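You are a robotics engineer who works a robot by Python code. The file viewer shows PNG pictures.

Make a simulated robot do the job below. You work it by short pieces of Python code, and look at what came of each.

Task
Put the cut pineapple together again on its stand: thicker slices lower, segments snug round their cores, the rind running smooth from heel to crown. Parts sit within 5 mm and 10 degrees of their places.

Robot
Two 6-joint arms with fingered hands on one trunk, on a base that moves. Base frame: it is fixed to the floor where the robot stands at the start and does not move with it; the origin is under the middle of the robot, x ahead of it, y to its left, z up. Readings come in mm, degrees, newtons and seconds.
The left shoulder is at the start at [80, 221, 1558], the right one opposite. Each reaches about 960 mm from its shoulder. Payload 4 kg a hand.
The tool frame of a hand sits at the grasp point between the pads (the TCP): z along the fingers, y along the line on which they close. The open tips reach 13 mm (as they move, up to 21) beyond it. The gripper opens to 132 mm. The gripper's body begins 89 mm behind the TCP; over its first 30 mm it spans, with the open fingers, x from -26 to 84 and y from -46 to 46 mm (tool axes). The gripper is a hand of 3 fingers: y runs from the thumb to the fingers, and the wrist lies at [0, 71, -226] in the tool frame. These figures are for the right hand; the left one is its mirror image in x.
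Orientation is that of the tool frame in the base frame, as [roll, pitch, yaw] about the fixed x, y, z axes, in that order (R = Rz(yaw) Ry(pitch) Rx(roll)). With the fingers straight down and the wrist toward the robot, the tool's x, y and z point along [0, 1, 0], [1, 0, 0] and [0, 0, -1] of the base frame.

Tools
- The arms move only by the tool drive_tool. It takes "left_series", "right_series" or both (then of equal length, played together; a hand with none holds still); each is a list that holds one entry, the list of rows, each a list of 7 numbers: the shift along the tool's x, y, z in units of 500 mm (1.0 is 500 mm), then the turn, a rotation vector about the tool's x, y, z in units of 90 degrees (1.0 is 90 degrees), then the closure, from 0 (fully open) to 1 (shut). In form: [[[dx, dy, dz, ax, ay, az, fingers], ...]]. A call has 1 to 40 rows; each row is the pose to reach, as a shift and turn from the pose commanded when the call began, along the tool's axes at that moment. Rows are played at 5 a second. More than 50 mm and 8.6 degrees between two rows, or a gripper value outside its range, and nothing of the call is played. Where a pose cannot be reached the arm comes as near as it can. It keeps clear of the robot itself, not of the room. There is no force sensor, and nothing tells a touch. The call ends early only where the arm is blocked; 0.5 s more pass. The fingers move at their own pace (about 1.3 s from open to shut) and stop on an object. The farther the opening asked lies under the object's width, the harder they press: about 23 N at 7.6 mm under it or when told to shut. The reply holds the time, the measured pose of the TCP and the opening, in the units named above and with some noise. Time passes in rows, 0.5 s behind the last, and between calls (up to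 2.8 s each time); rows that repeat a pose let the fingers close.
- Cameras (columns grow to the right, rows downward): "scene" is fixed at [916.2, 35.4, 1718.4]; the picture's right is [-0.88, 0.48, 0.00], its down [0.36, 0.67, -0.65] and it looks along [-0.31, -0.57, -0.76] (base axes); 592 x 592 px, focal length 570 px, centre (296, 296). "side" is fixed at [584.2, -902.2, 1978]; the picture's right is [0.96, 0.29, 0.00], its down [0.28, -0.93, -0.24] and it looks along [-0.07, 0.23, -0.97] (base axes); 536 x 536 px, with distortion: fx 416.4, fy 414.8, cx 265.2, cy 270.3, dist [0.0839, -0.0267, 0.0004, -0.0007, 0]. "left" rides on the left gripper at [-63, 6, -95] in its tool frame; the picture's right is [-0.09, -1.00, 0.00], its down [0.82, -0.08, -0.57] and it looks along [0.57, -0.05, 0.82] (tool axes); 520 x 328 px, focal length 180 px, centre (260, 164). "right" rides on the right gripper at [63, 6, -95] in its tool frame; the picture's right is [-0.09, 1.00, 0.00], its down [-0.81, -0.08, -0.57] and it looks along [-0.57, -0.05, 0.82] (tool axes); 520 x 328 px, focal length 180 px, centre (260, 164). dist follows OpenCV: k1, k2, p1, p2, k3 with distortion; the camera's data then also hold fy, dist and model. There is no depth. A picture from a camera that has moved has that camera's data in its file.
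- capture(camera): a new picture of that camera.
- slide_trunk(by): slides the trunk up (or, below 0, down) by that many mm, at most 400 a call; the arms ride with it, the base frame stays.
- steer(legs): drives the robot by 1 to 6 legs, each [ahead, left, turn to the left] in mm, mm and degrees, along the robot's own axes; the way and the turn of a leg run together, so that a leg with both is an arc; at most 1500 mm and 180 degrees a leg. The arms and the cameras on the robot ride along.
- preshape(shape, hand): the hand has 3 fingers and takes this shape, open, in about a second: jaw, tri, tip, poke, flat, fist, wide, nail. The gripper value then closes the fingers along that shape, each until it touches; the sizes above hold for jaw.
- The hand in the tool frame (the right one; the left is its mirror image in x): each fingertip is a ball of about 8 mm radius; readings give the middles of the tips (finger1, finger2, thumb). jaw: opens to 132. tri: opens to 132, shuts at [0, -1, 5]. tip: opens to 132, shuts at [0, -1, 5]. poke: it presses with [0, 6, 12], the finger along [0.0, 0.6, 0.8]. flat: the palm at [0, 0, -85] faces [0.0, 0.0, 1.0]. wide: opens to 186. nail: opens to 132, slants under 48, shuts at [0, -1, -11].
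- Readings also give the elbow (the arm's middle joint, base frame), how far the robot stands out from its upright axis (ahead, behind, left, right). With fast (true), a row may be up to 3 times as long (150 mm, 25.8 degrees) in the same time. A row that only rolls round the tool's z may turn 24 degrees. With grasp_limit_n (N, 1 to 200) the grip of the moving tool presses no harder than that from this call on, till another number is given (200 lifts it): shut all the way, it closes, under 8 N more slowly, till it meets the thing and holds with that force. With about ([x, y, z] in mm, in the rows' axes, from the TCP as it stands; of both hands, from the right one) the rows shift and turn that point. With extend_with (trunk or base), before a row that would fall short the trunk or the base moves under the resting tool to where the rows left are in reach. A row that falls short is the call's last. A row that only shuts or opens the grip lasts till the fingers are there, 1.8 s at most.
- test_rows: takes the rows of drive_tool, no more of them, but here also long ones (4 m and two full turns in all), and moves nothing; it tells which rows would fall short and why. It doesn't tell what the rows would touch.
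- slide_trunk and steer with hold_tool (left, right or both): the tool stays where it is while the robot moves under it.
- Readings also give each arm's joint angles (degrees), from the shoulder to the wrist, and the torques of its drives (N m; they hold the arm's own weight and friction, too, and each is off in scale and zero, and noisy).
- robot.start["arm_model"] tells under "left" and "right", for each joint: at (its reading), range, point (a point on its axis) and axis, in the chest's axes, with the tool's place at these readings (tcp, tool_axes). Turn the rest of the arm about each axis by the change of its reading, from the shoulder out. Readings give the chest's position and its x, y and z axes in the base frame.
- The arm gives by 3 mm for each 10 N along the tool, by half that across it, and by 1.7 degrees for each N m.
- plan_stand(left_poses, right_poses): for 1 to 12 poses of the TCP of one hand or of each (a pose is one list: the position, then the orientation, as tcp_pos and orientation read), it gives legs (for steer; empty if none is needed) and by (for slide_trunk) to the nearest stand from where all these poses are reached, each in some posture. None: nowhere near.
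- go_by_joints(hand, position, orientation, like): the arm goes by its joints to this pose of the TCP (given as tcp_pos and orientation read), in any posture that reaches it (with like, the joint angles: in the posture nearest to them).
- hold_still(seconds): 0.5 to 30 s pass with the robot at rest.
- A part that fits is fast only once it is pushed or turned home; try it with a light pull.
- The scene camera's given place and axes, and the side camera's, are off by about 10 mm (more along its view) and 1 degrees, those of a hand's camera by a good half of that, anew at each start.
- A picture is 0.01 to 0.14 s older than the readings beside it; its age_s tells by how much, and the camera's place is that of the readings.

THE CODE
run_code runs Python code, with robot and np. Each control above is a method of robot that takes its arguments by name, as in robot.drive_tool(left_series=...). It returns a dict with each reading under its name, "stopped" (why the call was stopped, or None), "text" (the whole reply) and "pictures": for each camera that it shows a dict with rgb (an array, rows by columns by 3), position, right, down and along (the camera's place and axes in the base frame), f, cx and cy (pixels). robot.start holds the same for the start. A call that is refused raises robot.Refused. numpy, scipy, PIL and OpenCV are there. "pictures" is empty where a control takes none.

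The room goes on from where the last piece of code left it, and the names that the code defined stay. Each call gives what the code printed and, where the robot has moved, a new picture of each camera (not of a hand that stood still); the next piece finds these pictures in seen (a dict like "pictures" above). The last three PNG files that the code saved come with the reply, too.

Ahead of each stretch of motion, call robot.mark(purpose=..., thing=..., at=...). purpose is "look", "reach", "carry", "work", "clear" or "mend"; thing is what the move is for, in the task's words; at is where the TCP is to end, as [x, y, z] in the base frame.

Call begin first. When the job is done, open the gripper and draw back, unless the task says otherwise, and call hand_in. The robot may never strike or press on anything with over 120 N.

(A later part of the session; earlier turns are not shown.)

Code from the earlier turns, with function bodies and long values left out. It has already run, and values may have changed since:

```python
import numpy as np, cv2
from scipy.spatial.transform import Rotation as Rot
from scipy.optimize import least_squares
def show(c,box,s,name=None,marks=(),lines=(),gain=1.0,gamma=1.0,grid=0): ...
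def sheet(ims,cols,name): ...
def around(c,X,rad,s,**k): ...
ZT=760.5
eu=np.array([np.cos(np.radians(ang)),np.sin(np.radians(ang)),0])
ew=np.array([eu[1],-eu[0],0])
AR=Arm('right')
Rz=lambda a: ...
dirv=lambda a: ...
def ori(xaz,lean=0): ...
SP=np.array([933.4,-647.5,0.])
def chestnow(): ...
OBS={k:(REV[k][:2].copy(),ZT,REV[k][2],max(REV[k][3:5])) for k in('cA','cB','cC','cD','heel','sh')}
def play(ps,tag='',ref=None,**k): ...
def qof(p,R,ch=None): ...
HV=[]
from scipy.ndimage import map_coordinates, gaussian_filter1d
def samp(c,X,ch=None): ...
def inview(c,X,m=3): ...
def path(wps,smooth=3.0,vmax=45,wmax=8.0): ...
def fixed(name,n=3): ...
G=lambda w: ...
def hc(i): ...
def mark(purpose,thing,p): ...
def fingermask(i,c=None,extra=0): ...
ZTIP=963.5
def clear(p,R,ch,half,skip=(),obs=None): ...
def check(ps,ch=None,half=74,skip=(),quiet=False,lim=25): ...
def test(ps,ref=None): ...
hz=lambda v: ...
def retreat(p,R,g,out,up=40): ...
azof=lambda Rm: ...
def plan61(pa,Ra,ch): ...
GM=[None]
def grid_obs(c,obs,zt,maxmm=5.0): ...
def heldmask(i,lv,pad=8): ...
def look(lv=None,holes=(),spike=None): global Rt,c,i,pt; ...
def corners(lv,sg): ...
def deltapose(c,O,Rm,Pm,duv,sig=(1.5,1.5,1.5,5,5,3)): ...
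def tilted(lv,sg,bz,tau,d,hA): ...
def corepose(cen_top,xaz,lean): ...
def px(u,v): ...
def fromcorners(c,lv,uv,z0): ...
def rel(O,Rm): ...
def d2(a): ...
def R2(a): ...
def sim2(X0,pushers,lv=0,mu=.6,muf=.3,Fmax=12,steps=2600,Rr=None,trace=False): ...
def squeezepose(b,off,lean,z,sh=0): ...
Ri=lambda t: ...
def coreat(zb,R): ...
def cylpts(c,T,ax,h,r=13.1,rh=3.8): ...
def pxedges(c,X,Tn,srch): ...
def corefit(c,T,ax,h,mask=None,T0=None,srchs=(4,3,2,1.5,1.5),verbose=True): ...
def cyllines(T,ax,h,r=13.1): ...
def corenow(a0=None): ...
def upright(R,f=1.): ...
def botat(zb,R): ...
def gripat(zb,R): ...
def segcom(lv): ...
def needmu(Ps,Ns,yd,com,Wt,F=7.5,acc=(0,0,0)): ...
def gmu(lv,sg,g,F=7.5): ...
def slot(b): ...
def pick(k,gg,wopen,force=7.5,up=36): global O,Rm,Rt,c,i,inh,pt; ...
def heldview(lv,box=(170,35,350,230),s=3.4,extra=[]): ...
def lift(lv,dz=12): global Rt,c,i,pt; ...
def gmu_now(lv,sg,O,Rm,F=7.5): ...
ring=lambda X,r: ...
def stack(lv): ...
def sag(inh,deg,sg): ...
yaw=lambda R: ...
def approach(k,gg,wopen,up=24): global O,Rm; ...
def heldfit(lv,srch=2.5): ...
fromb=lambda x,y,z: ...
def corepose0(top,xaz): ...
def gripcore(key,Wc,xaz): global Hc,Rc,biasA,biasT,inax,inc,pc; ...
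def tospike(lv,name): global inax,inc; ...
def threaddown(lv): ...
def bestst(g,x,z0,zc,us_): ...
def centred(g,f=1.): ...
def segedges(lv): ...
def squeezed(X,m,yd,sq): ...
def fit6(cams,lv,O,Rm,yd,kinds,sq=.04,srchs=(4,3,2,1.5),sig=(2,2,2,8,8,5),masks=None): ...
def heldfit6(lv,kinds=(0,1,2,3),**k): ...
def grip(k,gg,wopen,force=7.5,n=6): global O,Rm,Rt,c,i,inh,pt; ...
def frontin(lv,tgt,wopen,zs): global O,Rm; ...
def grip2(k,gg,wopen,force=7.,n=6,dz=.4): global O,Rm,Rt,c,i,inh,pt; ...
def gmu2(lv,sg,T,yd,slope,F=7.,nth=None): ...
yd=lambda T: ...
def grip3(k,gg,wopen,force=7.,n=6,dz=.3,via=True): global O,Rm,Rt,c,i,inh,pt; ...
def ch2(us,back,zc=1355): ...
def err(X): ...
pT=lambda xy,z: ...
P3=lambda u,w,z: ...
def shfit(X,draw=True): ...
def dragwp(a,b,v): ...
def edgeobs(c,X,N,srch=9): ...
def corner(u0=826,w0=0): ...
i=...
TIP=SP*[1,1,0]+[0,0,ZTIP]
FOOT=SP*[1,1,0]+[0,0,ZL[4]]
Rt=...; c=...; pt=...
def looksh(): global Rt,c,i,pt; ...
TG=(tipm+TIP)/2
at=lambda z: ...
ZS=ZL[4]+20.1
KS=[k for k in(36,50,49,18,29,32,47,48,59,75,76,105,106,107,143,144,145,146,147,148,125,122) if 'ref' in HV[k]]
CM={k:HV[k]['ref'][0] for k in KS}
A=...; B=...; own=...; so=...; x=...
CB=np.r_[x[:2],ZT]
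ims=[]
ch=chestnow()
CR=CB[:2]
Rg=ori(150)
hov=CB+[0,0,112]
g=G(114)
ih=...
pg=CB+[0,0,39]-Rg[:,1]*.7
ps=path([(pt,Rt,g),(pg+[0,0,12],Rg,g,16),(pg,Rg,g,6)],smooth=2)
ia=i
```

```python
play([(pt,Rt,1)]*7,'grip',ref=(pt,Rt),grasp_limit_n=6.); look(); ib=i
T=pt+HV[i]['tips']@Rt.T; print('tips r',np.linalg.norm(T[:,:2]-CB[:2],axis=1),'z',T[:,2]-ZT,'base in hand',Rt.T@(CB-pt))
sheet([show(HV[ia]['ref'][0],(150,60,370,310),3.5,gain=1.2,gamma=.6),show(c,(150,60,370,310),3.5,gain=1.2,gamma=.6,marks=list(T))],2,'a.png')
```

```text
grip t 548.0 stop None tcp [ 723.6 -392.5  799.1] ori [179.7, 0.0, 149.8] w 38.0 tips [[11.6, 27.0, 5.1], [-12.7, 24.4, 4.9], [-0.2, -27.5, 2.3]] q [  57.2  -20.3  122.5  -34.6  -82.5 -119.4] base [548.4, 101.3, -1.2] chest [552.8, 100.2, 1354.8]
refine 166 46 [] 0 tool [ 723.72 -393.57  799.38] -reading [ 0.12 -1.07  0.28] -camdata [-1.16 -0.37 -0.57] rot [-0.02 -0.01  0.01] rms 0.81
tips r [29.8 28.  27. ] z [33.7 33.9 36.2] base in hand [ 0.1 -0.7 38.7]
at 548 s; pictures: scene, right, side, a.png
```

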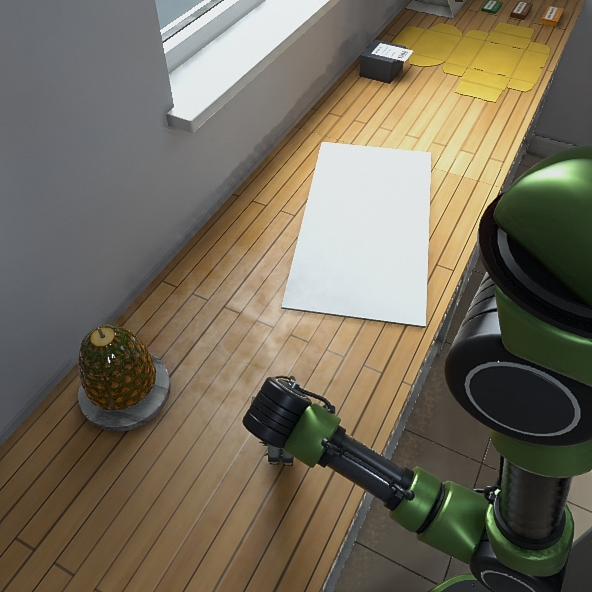

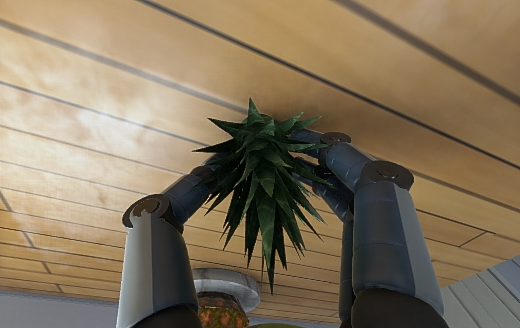

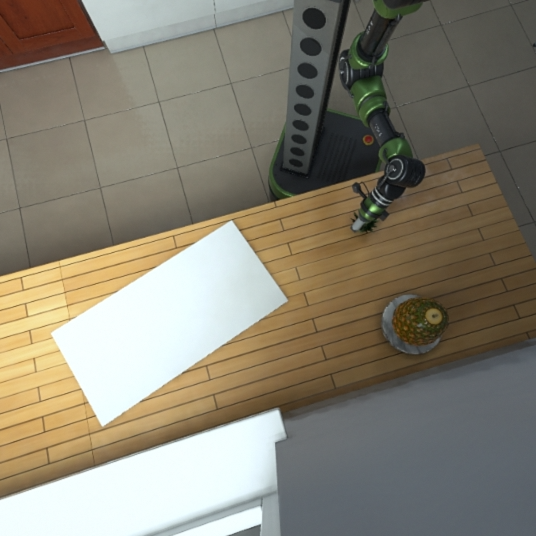

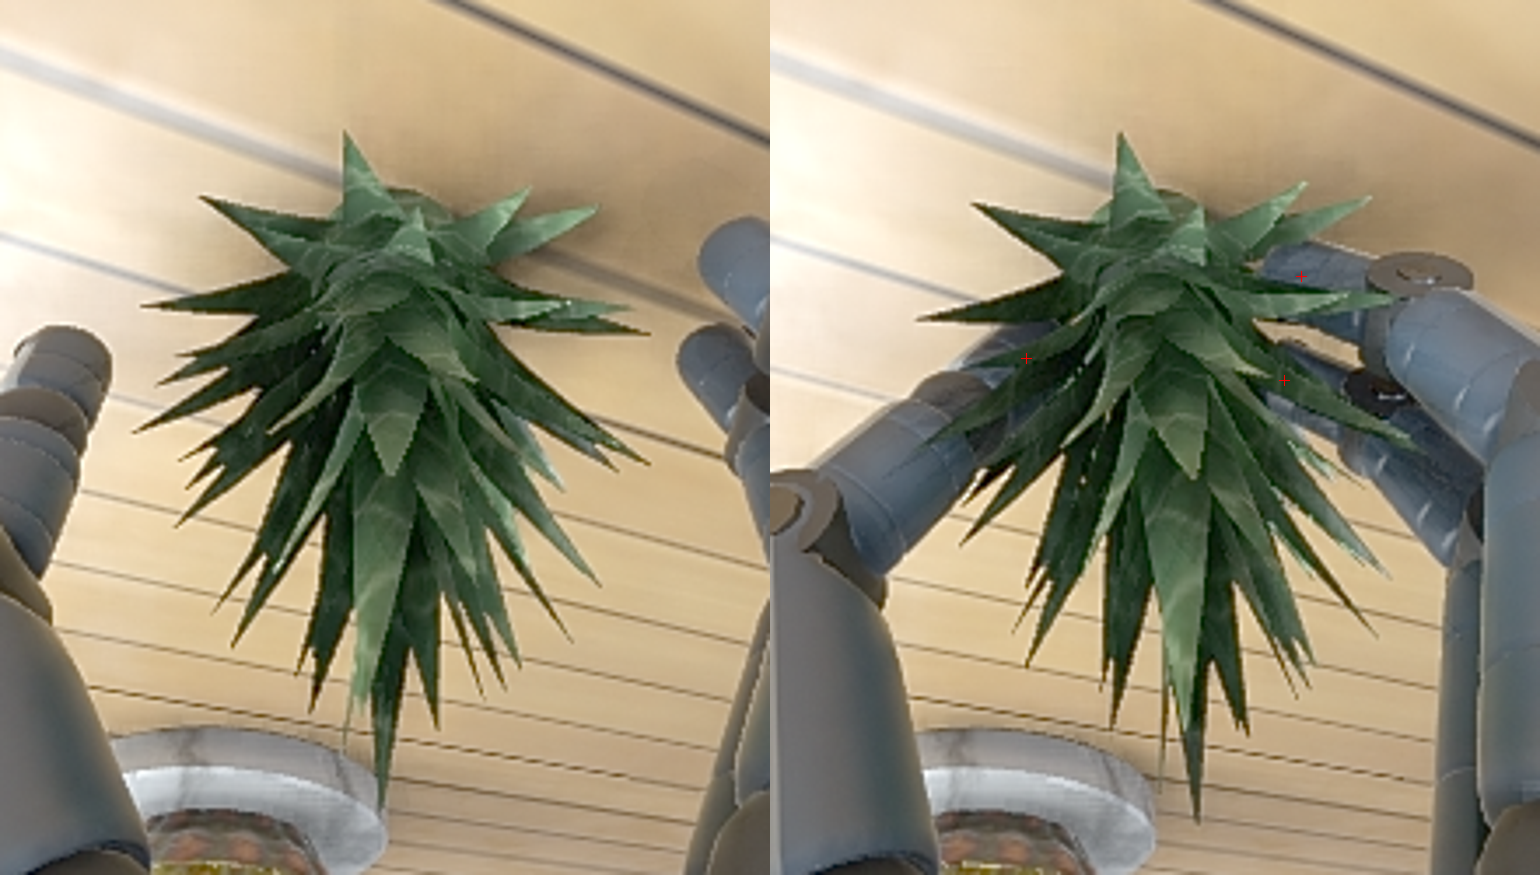

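```python
mark('carry','pineapple crown onto the spike',SP*[1,1,0]+[0,0,ZS+39])
play(path([(pt,Rt,1),(pt+[0,0,25],Rt,1,7)],smooth=2),'lift',ref=(pt,Rt)); look(); ic=i
sheet([show(HV[ib]['ref'][0],(180,85,350,305),4,gain=1.2,gamma=.6),show(c,(180,85,350,305),4,gain=1.2,gamma=.6)],2,'a.png')
sheet([show(HV[ih]['ref'][0],(210,65,320,180),7.5,gain=1.2,gamma=.6,grid=10),show(HV[ia]['ref'][0],(180,85,350,305),4.5,gain=1.2,gamma=.6,grid=10)],2,'b.png')
```

```text
lift t 549.6 stop None tcp [ 724.1 -393.7  823.6] ori [179.7, 0.0, 149.8] w 37.6 tips [[11.6, 27.0, 5.1], [-12.7, 24.4, 4.9], [-0.2, -27.5, 2.3]] q [  57.3  -19.6  126.2  -34.3  -86.  -122. ] base [548.4, 101.3, -1.2] chest [552.8, 100.2, 1354.8]
refine 167 62 [] 0 tool [ 723.44 -394.4   824.05] -reading [-0.66 -0.7   0.45] -camdata [-1.33  0.46 -0.12] rot [-0.05 -0.01 -0.02] rms 0.68
at 550 s; pictures: scene, right, side, a.png, b.png
```

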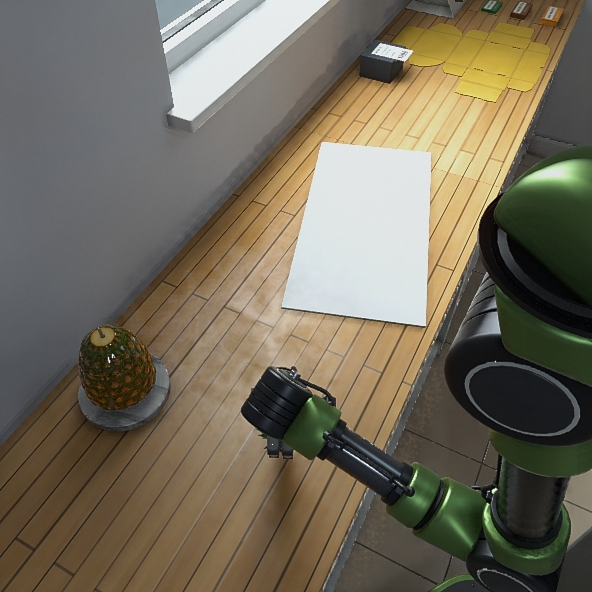

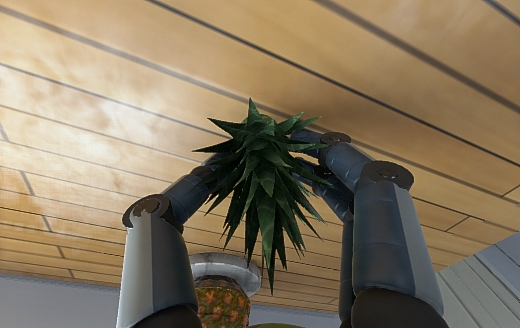

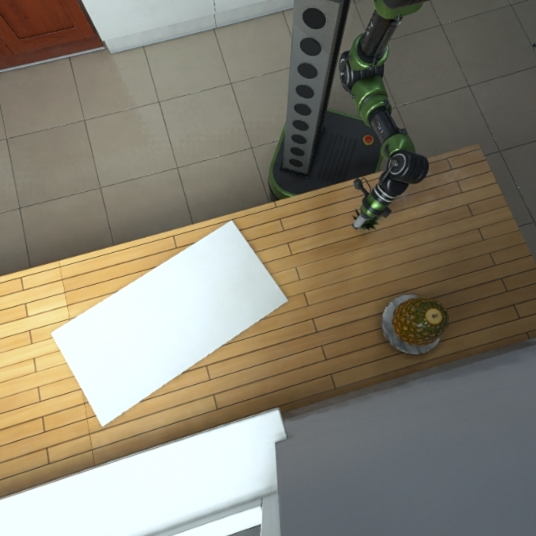

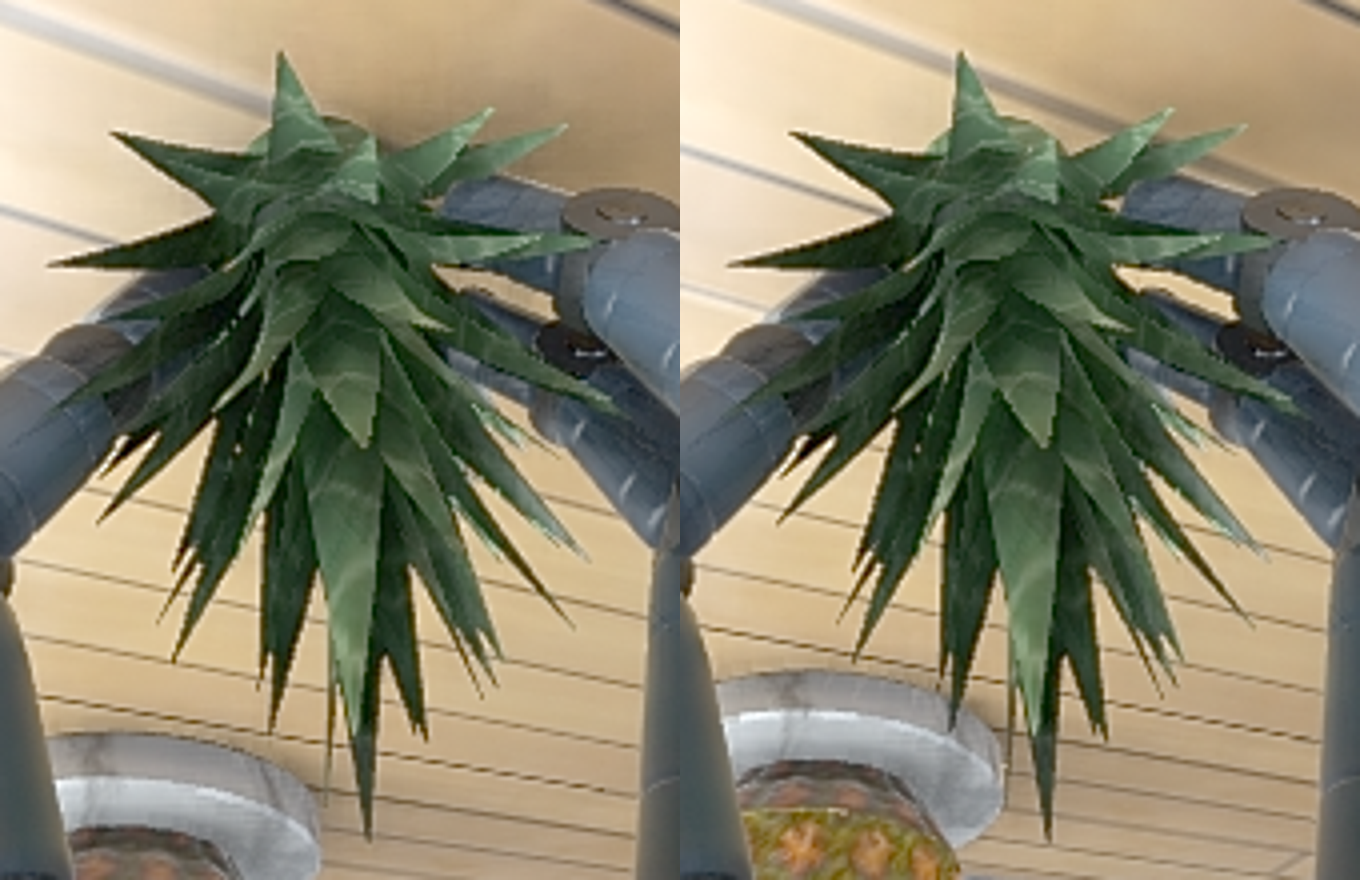

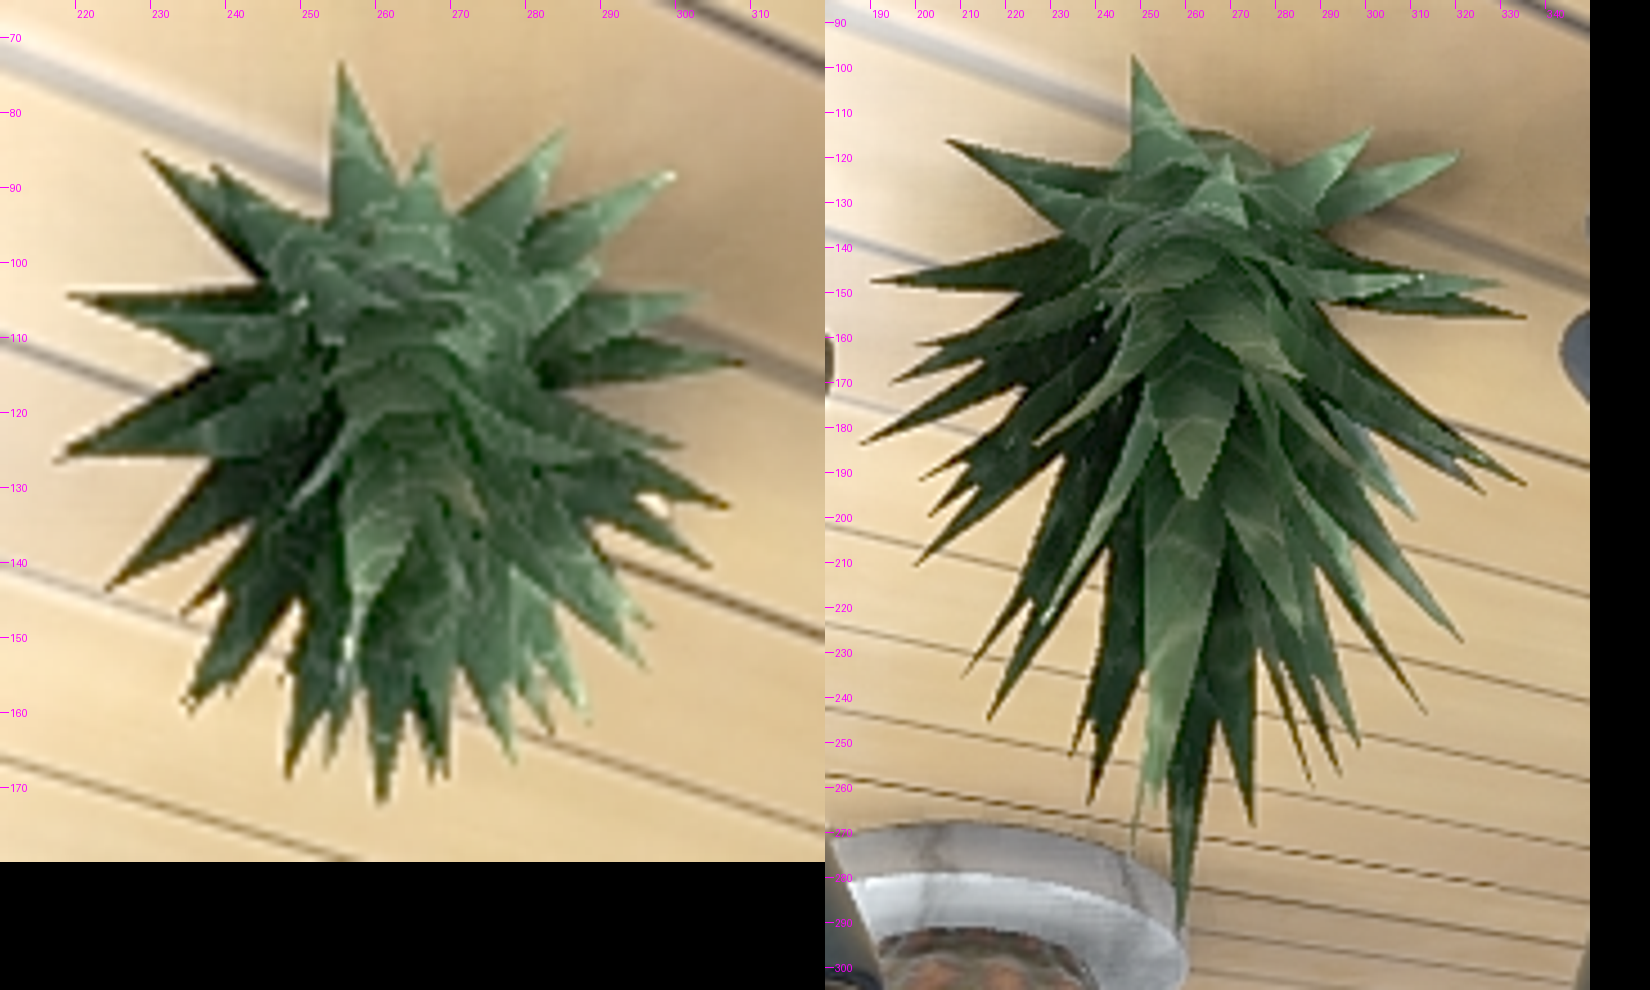

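```python
M=np.array([(341,60,1133,54,961,50),(143,150,945,139,788,130),(63,295,870,280,728,264),(567,128,1372,127,1174,107),(677,174,1461,151,1248,124),(53,461,860,444,724,415),(103,591,914,566,777,523),(190,716,987,722,853,663),(287,781,1090,806,952,735),(381,806,1180,930,1048,843),(447,780,1253,828,1106,742),(515,768,1360,748,1182,660),(735,507,1528,486,1310,420),(648,670,1464,643,1270,562),(590,722,1427,714,1256,630),(430,143,1227,152,1053,135)],float)
U1=M[:,:2]/7.5+[210,65]; U2=(M[:,2:4]-[825,0])/4.5+[180,85]; U3=(M[:,4:]-[680,0])/4+[180,85]
c1,c2,c3=HV[ih]['ref'][0],HV[ia]['ref'][0],HV[ic]['ref'][0]; PX=[]
for a,b in zip(U1,U2):
    so=least_squares(lambda X:np.r_[c1.proj(X)-a,(c2.proj(X)-b)*3],CB+[0,0,50]); PX.append(so.x); print((so.x-CB).round(0),'r %.0f'%np.hypot(*(so.x-CB)[:2]),so.fun.round(1))
PX=np.array(PX); _,p2,R2=HV[ia]['ref']; _,p3,R3=HV[ic]['ref']; PT=(PX-p2)@R2; B0=R2.T@(CB-p2); A0=R2.T@[0,0,1.]
def crownfit(U,cc_,p,R,use=slice(None)):
    def mv(P,x):
        Q=Rot.from_rotvec(np.radians(x[3:6])).as_matrix(); Y=P@Q.T+x[:3]; return Y*[1+x[7]/100,1-x[6]/100,1+x[8]/100]
    so=least_squares(lambda x:np.r_[(cc_.proj(p+mv(PT[use],x)@R.T)-U[use]).ravel()/.5,x[6]/6,x[7]/1.5,x[8]/1.5],np.zeros(9),loss='soft_l1'); x=so.x
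    b=mv(B0,x); a=mv(B0+A0*60,x)-b; a/=np.linalg.norm(a); print('x',x,'base',b,'axis deg',a[:2]*57.3,'res',(so.fun[:-3].reshape(-1,2)*.5).round(1).tolist()); return b,a
print(B0,A0*57.3); inB,inA=crownfit(U3,c3,p3,R3)
```

```text
[-41.  19.  49.] r 45 [-0.7 -0.1  0.1  0. ]
[-46.  -4.  48.] r 46 [ 0.  0. -0. -0.]
[-40. -20.  56.] r 45 [ 0.1  0.1 -0.  -0. ]
[-22.  37.  56.] r 43 [ 0.1 -0.  -0.   0. ]
[-7. 44. 43.] r 45 [-0.6  0.4  0.1 -0.1]
[-28. -30.  67.] r 41 [-0.1 -0.   0.   0. ]
[-14. -33.  74.] r 36 [ 0.1  0.  -0.  -0. ]
[ -2. -28.  91.] r 28 [-0.6 -0.1  0.1  0. ]
[  8. -21.  98.] r 22 [ 0.1  0.  -0.  -0. ]
[  7.  -9. 112.] r 11 [-0.7 -0.   0.1  0. ]
[ 15.  -6. 101.] r 16 [-0.4  0.   0.1 -0. ]
[27.  2. 91.] r 27 [ 5.2 -0.9 -1.   0.2]
[21. 32. 71.] r 38 [-0.5  0.3  0.1 -0.1]
[28. 17. 82.] r 33 [ 2.  -0.6 -0.4  0.1]
[26. 11. 90.] r 28 [ 3.8 -0.9 -0.8  0.2]
[-30.  24.  62.] r 39 [-0.5  0.1  0.1 -0. ]
[ 0.4  0.1 38.8] [ -0.1   0.3 -57.3]
x [ 0.8  0.6 -1.2  3.5  0.7 -0.7  1.2 -0.4  0.5] base [ 1.6 -1.6 37.7] axis deg [-0.7  3.7] res [[-0.5, -0.3], [0.2, 0.3], [-0.7, -0.3], [0.4, 0.2], [-0.7, 0.4], [-0.2, -0.3], [0.1, -0.2], [0.5, -0.3], [0.4, -0.6], [0.7, 0.1], [-0.8, 0.3], [0.6, 0.6], [2.3, 0.1], [0.0, 0.2], [-3.2, -0.2], [-0.4, 0.1]]
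at 550 s; pictures: none, as the robot has not moved
```

```python
use=[0,1,2,3,4,5,6,7,8,9,10,15]; inB,inA=crownfit(U3,c3,p3,R3,use)
def baser(p,R,r=18.7):
    e1=np.cross(inA,[0,1,0]); e1/=np.linalg.norm(e1); e2=np.cross(inA,e1); return np.array([p+R@(inB+r*(e1*np.cos(a)+e2*np.sin(a))) for a in np.linspace(0,6.284,60)])
sheet([show(c2,(235,100,290,140),14,gain=1.2,gamma=.6,lines=[ring(CB,18.7)]),show(c3,(235,100,290,140),14,gain=1.2,gamma=.6,lines=[baser(p3,R3)]),show(c2,(235,100,290,140),14,gain=1.2,gamma=.6),show(c3,(235,100,290,140),14,gain=1.2,gamma=.6)],2,'a.png')
for xaz in(150,160,170,180):
    Rf=ori(xaz); Rf=Rot.align_vectors([[0,0,1.]],[Rf@inA])[0].as_matrix()@Rf; over=TIP+[0,0,6]-Rf@inB
    print(xaz,end=''); check([(over-Rf[:,0]*45+[0,0,3],Rf),(over,Rf),(over-[0,0,31],Rf)],half=30,lim=70)
    print(xaz,end=''); check([(over+Rf[:,0]*60+[0,0,3],Rf),(over,Rf),(over-[0,0,31],Rf)],half=65,lim=70)
```

```text
x [ 0.3  1.  -1.5  3.1 -0.  -1.   0.7 -0.1  0.2] base [ 0.6 -1.  37.3] axis deg [0.  3.3] res [[-0.5, -0.2], [0.4, 0.6], [-0.5, -0.1], [0.5, 0.1], [-0.0, 0.6], [-0.1, -0.3], [0.1, -0.0], [0.3, -0.2], [0.2, -0.4], [0.4, 0.1], [-0.7, 0.6], [-0.5, -0.2]]
150 n 3 margins [ 53.  77.  66. 130.  14.  45.] minJ4 68 step 12.0 qend [  54.   38.   79.  -33.  -98. -125.] {'wall': '48 palm r0', 'spike': '20 thumb r2', 'ring2': '65 thumb r2', 'ring3': '43 thumb r2', 'sh': '23 thumb r2'}
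150 n 3 margins [ 51.  84.  52. 130.   9.  39.] minJ4 79 step 14.0 qend [  54.   38.   79.  -33.  -98. -125.] {'spike': '55 thumb r2', 'ring2': '64 thumb r2', 'ring3': '45 thumb r2', 'sh': '40 thumb r2'}
160 n 3 margins [ 53.  79.  64. 134.  17.  36.] minJ4 72 step 11.0 qend [  54.   37.   81.  -29.  -94. -134.] {'wall': '49 palm r0', 'spike': '20 thumb r2', 'ring2': '65 thumb r2', 'ring3': '43 thumb r2', 'sh': '23 thumb r2'}
160 n 3 margins [ 49.  85.  52. 134.  14.  31.] minJ4 81 step 12.0 qend [  54.   37.   81.  -29.  -94. -134.] {'spike': '55 thumb r2', 'ring2': '64 thumb r2', 'ring3': '45 thumb r2', 'sh': '40 thumb r2'}
170 n 3 margins [ 52.  81.  62. 138.  21.  28.] minJ4 76 step 9.0 qend [  55.   36.   83.  -25.  -91. -142.] {'wall': '50 palm r0', 'spike': '20 thumb r2', 'ring2': '65 thumb r2', 'ring3': '43 thumb r2', 'sh': '23 thumb r2'}
170 n 3 margins [ 47.  86.  52. 139.  18.  22.] minJ4 83 step 10.0 qend [  55.   36.   83.  -25.  -91. -142.] {'spike': '55 thumb r2', 'ring2': '64 thumb r2', 'ring3': '45 thumb r2', 'sh': '40 thumb r2'}
180 n 3 margins [ 51.  83.  60. 143.  23.  19.] minJ4 80 step 7.0 qend [  56.   35.   85.  -19.  -88. -151.] {'wall': '50 thumb r0', 'spike': '20 thumb r2', 'ring2': '65 thumb r2', 'ring3': '43 thumb r2', 'sh': '23 thumb r2'}
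180 n 3 margins [ 46.  87.  53. 145.  21.  14.] minJ4 85 step 8.0 qend [  56.   35.   85.  -19.  -88. -151.] {'wall': '66 thumb r1', 'spike': '55 thumb r2', 'ring2': '64 thumb r2', 'ring3': '45 thumb r2', 'sh': '40 thumb r2'}
at 550 s; pictures: a.png
```

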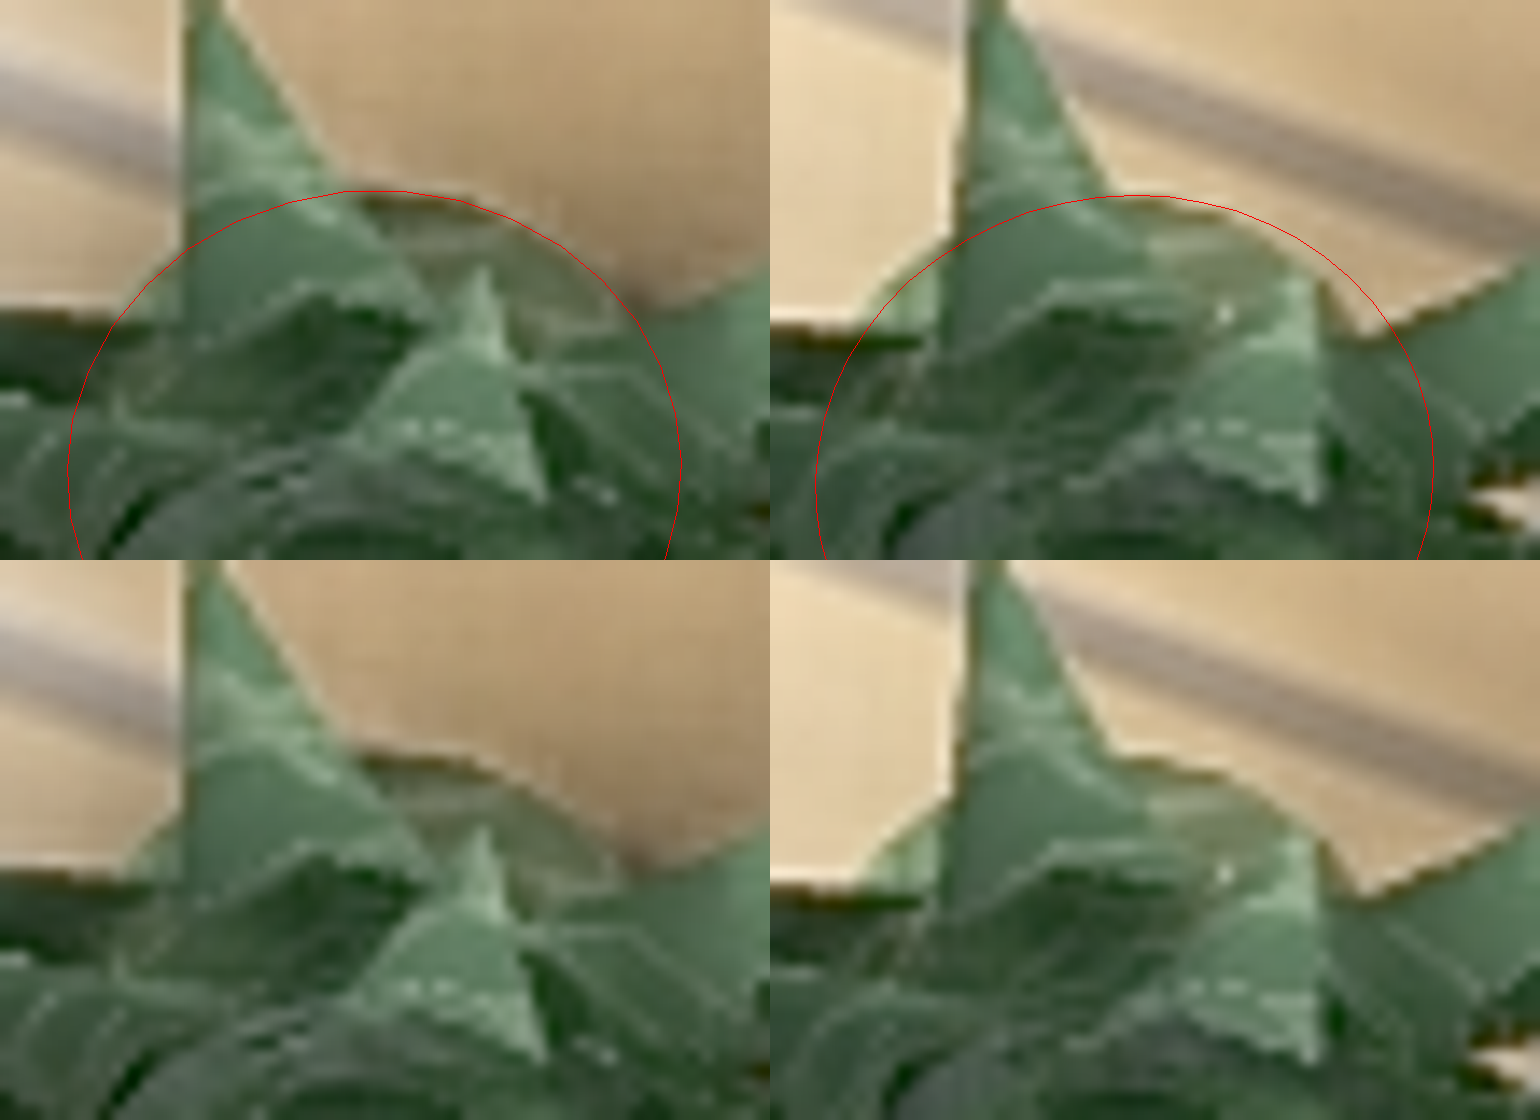

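```python
inB=np.array([.5,-1.7,37.4]); inA=np.array([-.2/57.3,3.6/57.3,-1]); inA/=np.linalg.norm(inA)
for k in range(3): OBS.pop('crown.%d'%k,None)
Rf=ori(165); Rf=Rot.align_vectors([[0,0,1.]],[Rf@inA])[0].as_matrix()@Rf; at=lambda z:TG*[1,1,0]+[0,0,z]-Rf@inB
over=at(ZTIP+6); dd=hz(pt-over)
ps=path([(pt,Rt,1),(pt+[0,0,55]-dd*25,Rt,1,18),(over+dd*110+[0,0,-8],Rf,1,28),(over+dd*30+[0,0,6],Rf,1,20),(over,Rf,1,8)],smooth=3); Q=check(ps,half=30,lim=60)
C=np.array([p+R@inB for p,R,_ in ps]); print(np.c_[np.linalg.norm(C[:,:2]-SP[:2],axis=1),C[:,2]-ZTIP][-11:].round().tolist())
gi=HV[ic]['ref'][0].img; CRM=np.zeros(gi.shape[:2],np.uint8); cv2.fillConvexPoly(CRM,cv2.convexHull(np.r_[U3,[[335,150],[340,195],[188,150],[188,195]]].astype(np.int32)),1); SHM=cv2.dilate(CRM,np.ones((7,7),np.uint8))>0
if Q is not None and test(ps,ref=(pt,Rt)):
    play(ps,'carry',ref=(pt,Rt)); looksh(); print('base - tip',pt+Rt@inB-TG,'axis',Rt@inA*57.3)
    TOP=SP*[1,1,0]+[0,0,ZS]
    sheet([show(c,(180,45,350,305),3.6,gain=1.2,gamma=.7,lines=[ring(TOP,20),ring(FOOT,41.5),baser(pt,Rt),ring(SP*[1,1,0]+[0,0,780.7],86)]),show(HV[ic]['ref'][0],(180,45,350,305),3.6,gain=1.2,gamma=.7)],2,'a.png')
```

```text
n 23 margins [ 50.  47.  18. 129.  11.  28.] minJ4 84 step 4.0 qend [  55.   38.   84.  -27.  -96. -140.] {'table': '54 thumb r0', 'spike': '37 thumb r19', 'sh': '54 thumb r22'}
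[[119.0, -10.0], [98.0, -1.0], [78.0, 4.0], [59.0, 7.0], [42.0, 9.0], [29.0, 10.0], [19.0, 10.0], [11.0, 8.0], [5.0, 7.0], [1.0, 6.0], [0.0, 6.0]]
 test: every row is in reach | max step 27.1 mm 1.9 deg
carry t 555.4 stop None tcp [ 932.3 -643.7 1007.3] ori [176.5, 0.1, 165.1] w 36.5 tips [[11.5, 25.2, 5.2], [-12.7, 24.4, 4.9], [0.3, -28.0, 3.8]] q [  54.8   37.5   86.1  -26.8  -96.8 -140.4] base [548.4, 101.3, -1.2] chest [553.5, 99.4, 1354.8]
refine 168 66 [] 0 tool [ 932.21 -645.73 1007.2 ] -reading [-0.09 -2.03 -0.1 ] -camdata [-0.31 -1.14  0.63] rot [-0.05  0.01 -0.02] rms 0.58
base - tip [0.3 1.1 6.3] axis [ 0.1  0.1 57.3]
at 555 s; pictures: scene, right, side, a.png
```

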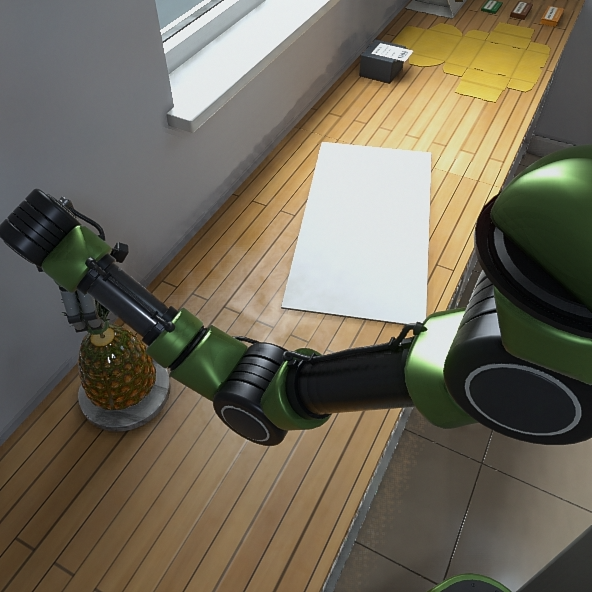

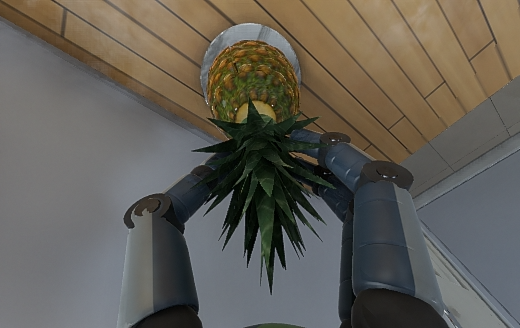

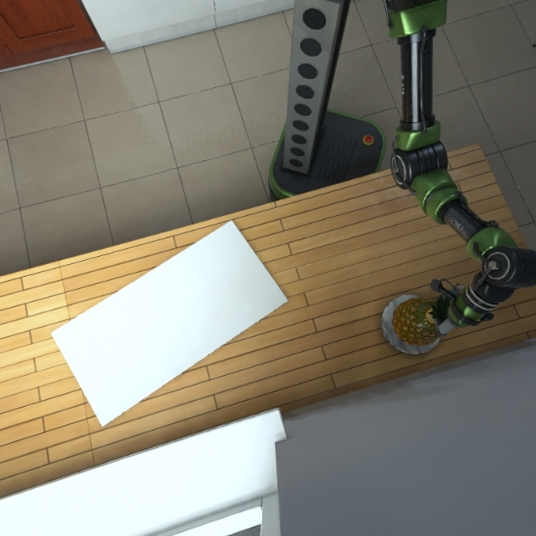

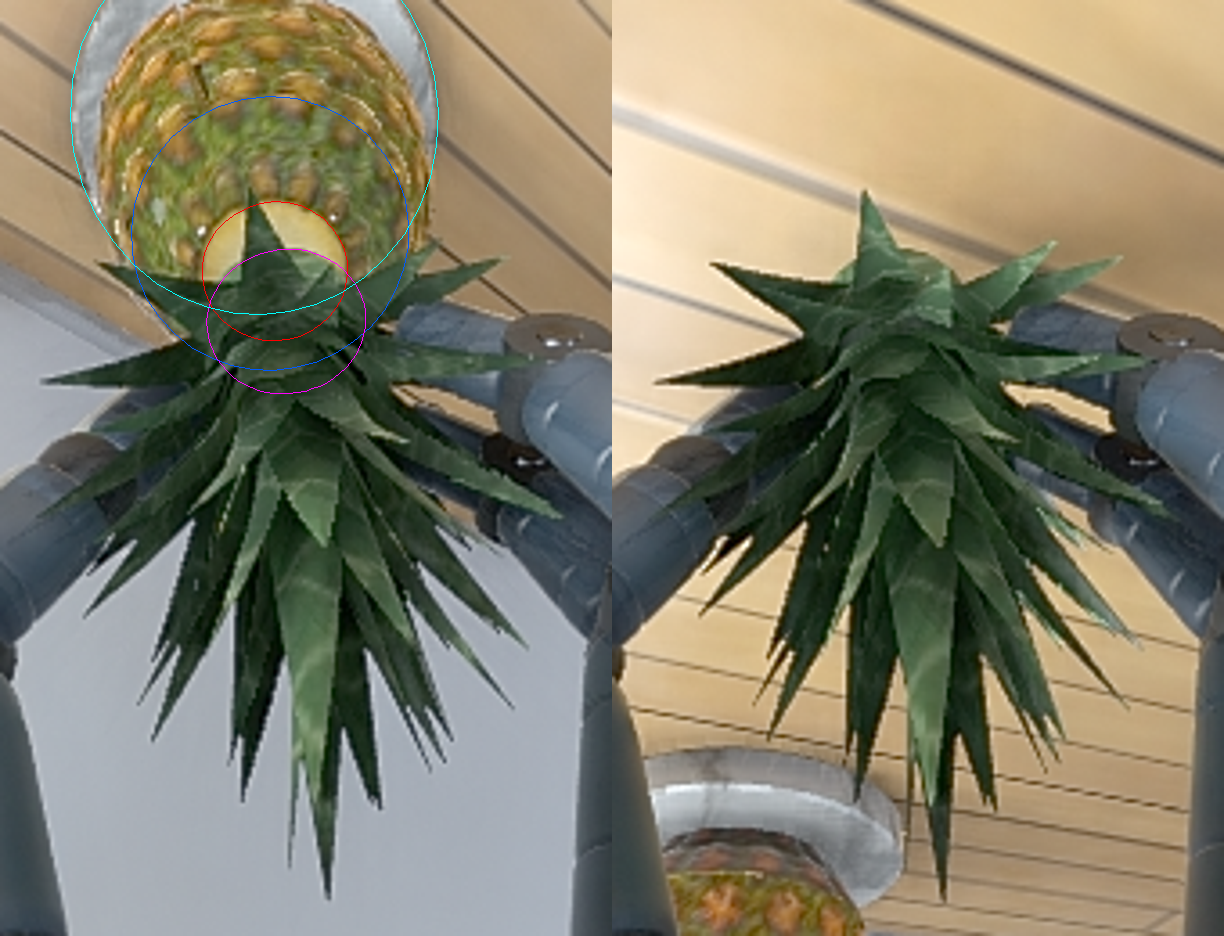

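```python
id_=i
ps=path([(pt,Rt,1),(at(ZTIP+1),Rf,1,2.5),(at(ZTIP-8),Rf,1,2.5)],smooth=1.5); play(ps,'enter',ref=(pt,Rt)); looksh(); print('base - tip',pt+Rt@inB-TG,'axis',Rt@inA*57.3)
def flow(a,b):
    A,B=[cv2.cvtColor(np.clip(255*(HV[k]['cam'].img/255.)**.6,0,255).astype(np.uint8),cv2.COLOR_RGB2GRAY) for k in(a,b)]
    P=np.array([(261,196),(270,228),(292,166),(238,186),(267,262),(271,285),(226,245),(316,232),(208,212),(247,262),(284,262)],np.float32)
    Q,s,_=cv2.calcOpticalFlowPyrLK(A,B,P[:,None],None,winSize=(17,17),maxLevel=2); print('flow',(Q[:,0]-P).round(1).tolist())
flow(id_,i)
sheet([show(HV[id_]['ref'][0],(180,45,350,305),3.6,gain=1.2,gamma=.7),show(c,(180,45,350,305),3.6,gain=1.2,gamma=.7,lines=[ring(TOP,20),baser(pt,Rt)])],2,'a.png')
```

```text
enter t 557.2 stop None tcp [ 932.9 -645.9  995.4] ori [176.5, 0.0, 165.1] w 36.0 tips [[11.5, 25.2, 5.2], [-12.7, 24.4, 4.9], [-0.3, -26.7, 3.9]] q [  54.8   36.7   85.1  -26.6  -95.1 -139.6] base [548.4, 101.3, -1.2] chest [553.6, 99.3, 1354.8]
refine 169 63 [] 0 tool [ 932.87 -646.34  993.09] -reading [-0.03 -0.44 -2.31] -camdata [-0.31 -0.71  0.37] rot [ 0.02 -0.    0.01] rms 0.54
base - tip [ 1.   0.5 -7.8] axis [ 0.2  0.1 57.3]
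flow [[0.30000001192092896, 0.10000000149011612], [0.20000000298023224, 0.5], [-0.10000000149011612, 0.0], [0.10000000149011612, 0.30000001192092896], [0.30000001192092896, 0.6000000238418579], [0.4000000059604645, -0.10000000149011612], [0.20000000298023224, 0.699999988079071], [0.6000000238418579, 0.699999988079071], [0.10000000149011612, 0.4000000059604645], [0.30000001192092896, 0.6000000238418579], [0.4000000059604645, 0.4000000059604645]]
at 557 s; pictures: scene, right, side, a.png
```

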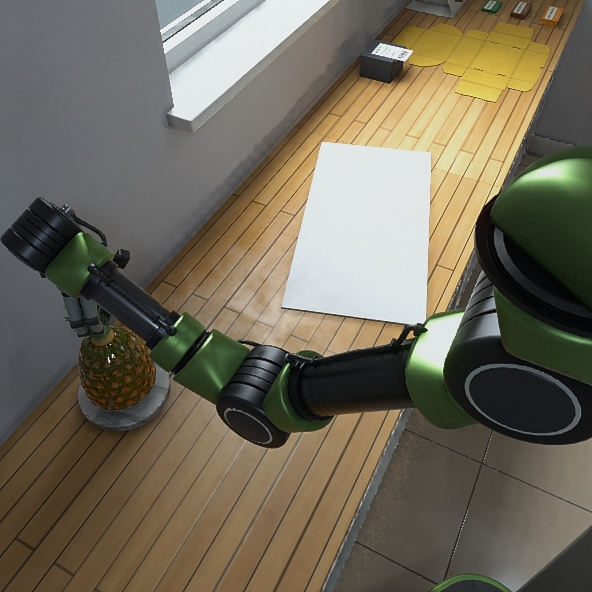

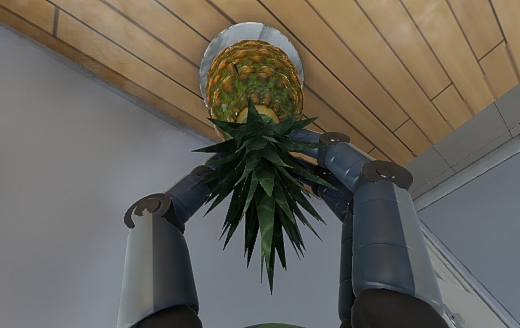

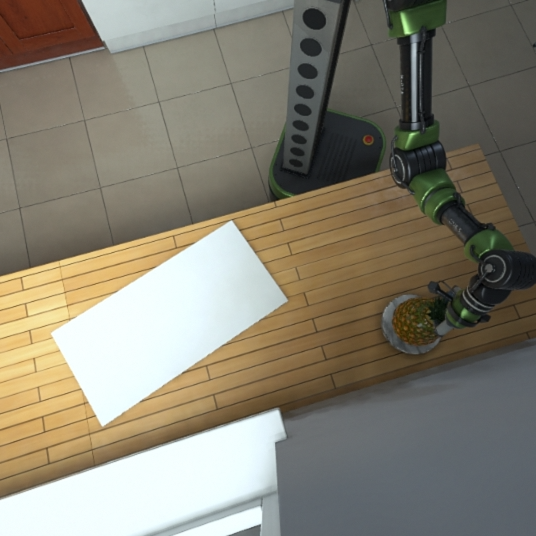

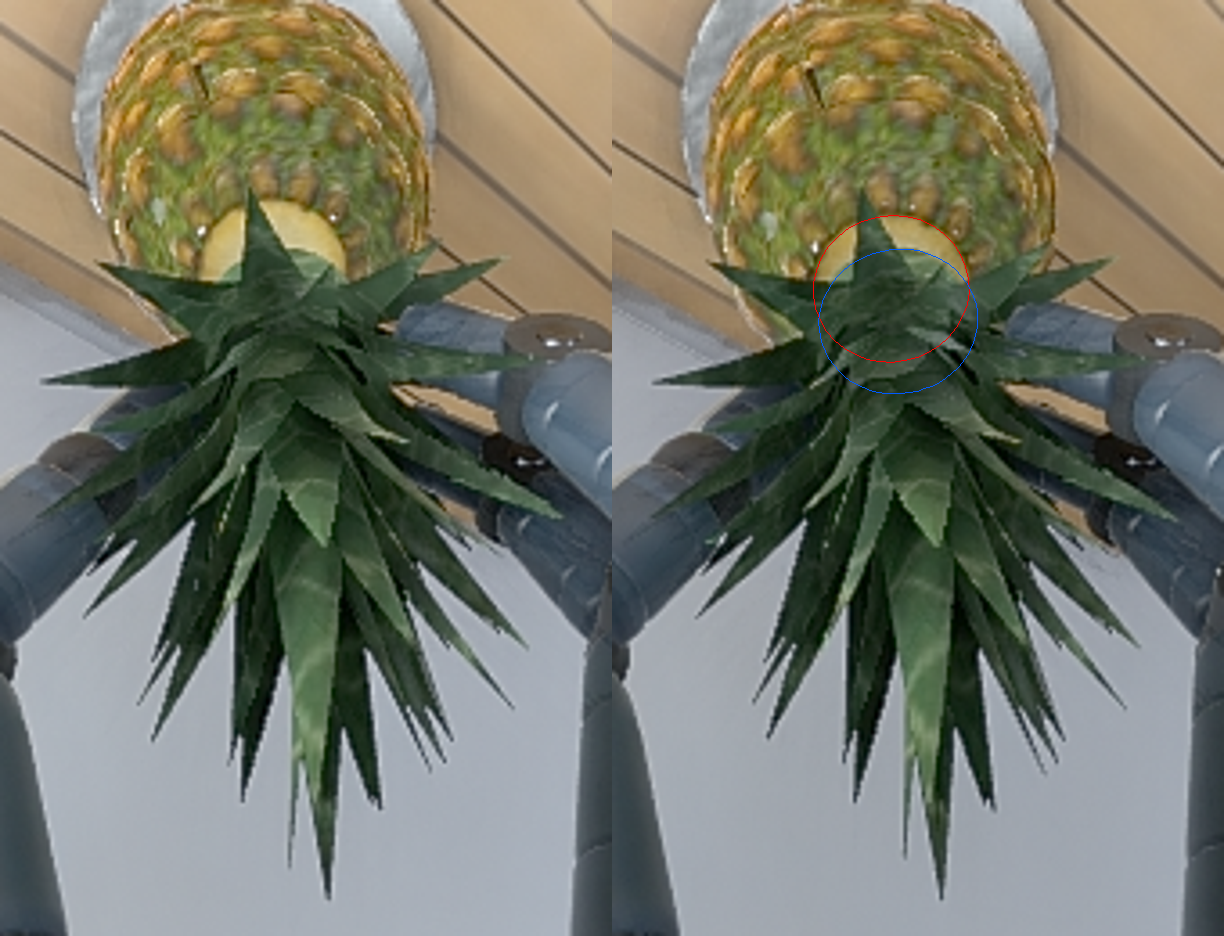

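```python
ie=i
ps=path([(pt,Rt,1),(at(ZS+4),Rf,1,3.5),(at(ZS-.4),Rf,1,2)],smooth=1.5); play(ps,'seat',ref=(pt,Rt)); looksh(); print('base - seat',pt+Rt@inB-TOP,'axis',Rt@inA*57.3); flow(ie,i)
cc=fixed('scene')
sheet([show(c,(200,65,330,200),6,gain=1.2,gamma=.7),show(c,(200,65,330,200),6,gain=1.2,gamma=.7,lines=[ring(TOP,20),baser(pt,Rt)])],2,'a.png')
```

```text
seat t 559.2 stop None tcp [ 932.2 -646.   975.8] ori [176.0, 0.3, 165.0] w 35.7 tips [[11.5, 25.2, 5.2], [-12.7, 24.4, 4.9], [-0.3, -26.7, 3.9]] q [  55.1   35.7   83.9  -26.   -93.3 -138.7] base [548.4, 101.3, -1.2] chest [553.6, 99.5, 1354.8]
refine 170 61 [] 0 tool [ 931.44 -646.42  976.05] -reading [-0.76 -0.42  0.25] -camdata [-0.19  0.29 -0.55] rot [ 0.07  0.05 -0.07] rms 0.51
base - seat [-0.3  0.7  0.3] axis [-0.1 -0.4 57.3]
flow [[0.10000000149011612, -0.4000000059604645], [0.30000001192092896, -0.5], [-0.4000000059604645, -0.699999988079071], [0.30000001192092896, -0.30000001192092896], [0.5, -0.4000000059604645], [0.5, -0.10000000149011612], [0.20000000298023224, 0.4000000059604645], [0.0, -1.100000023841858], [0.10000000149011612, 0.30000001192092896], [0.5, -0.10000000149011612], [0.6000000238418579, 0.20000000298023224]]
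at 559 s; pictures: scene, right, side, a.png
```

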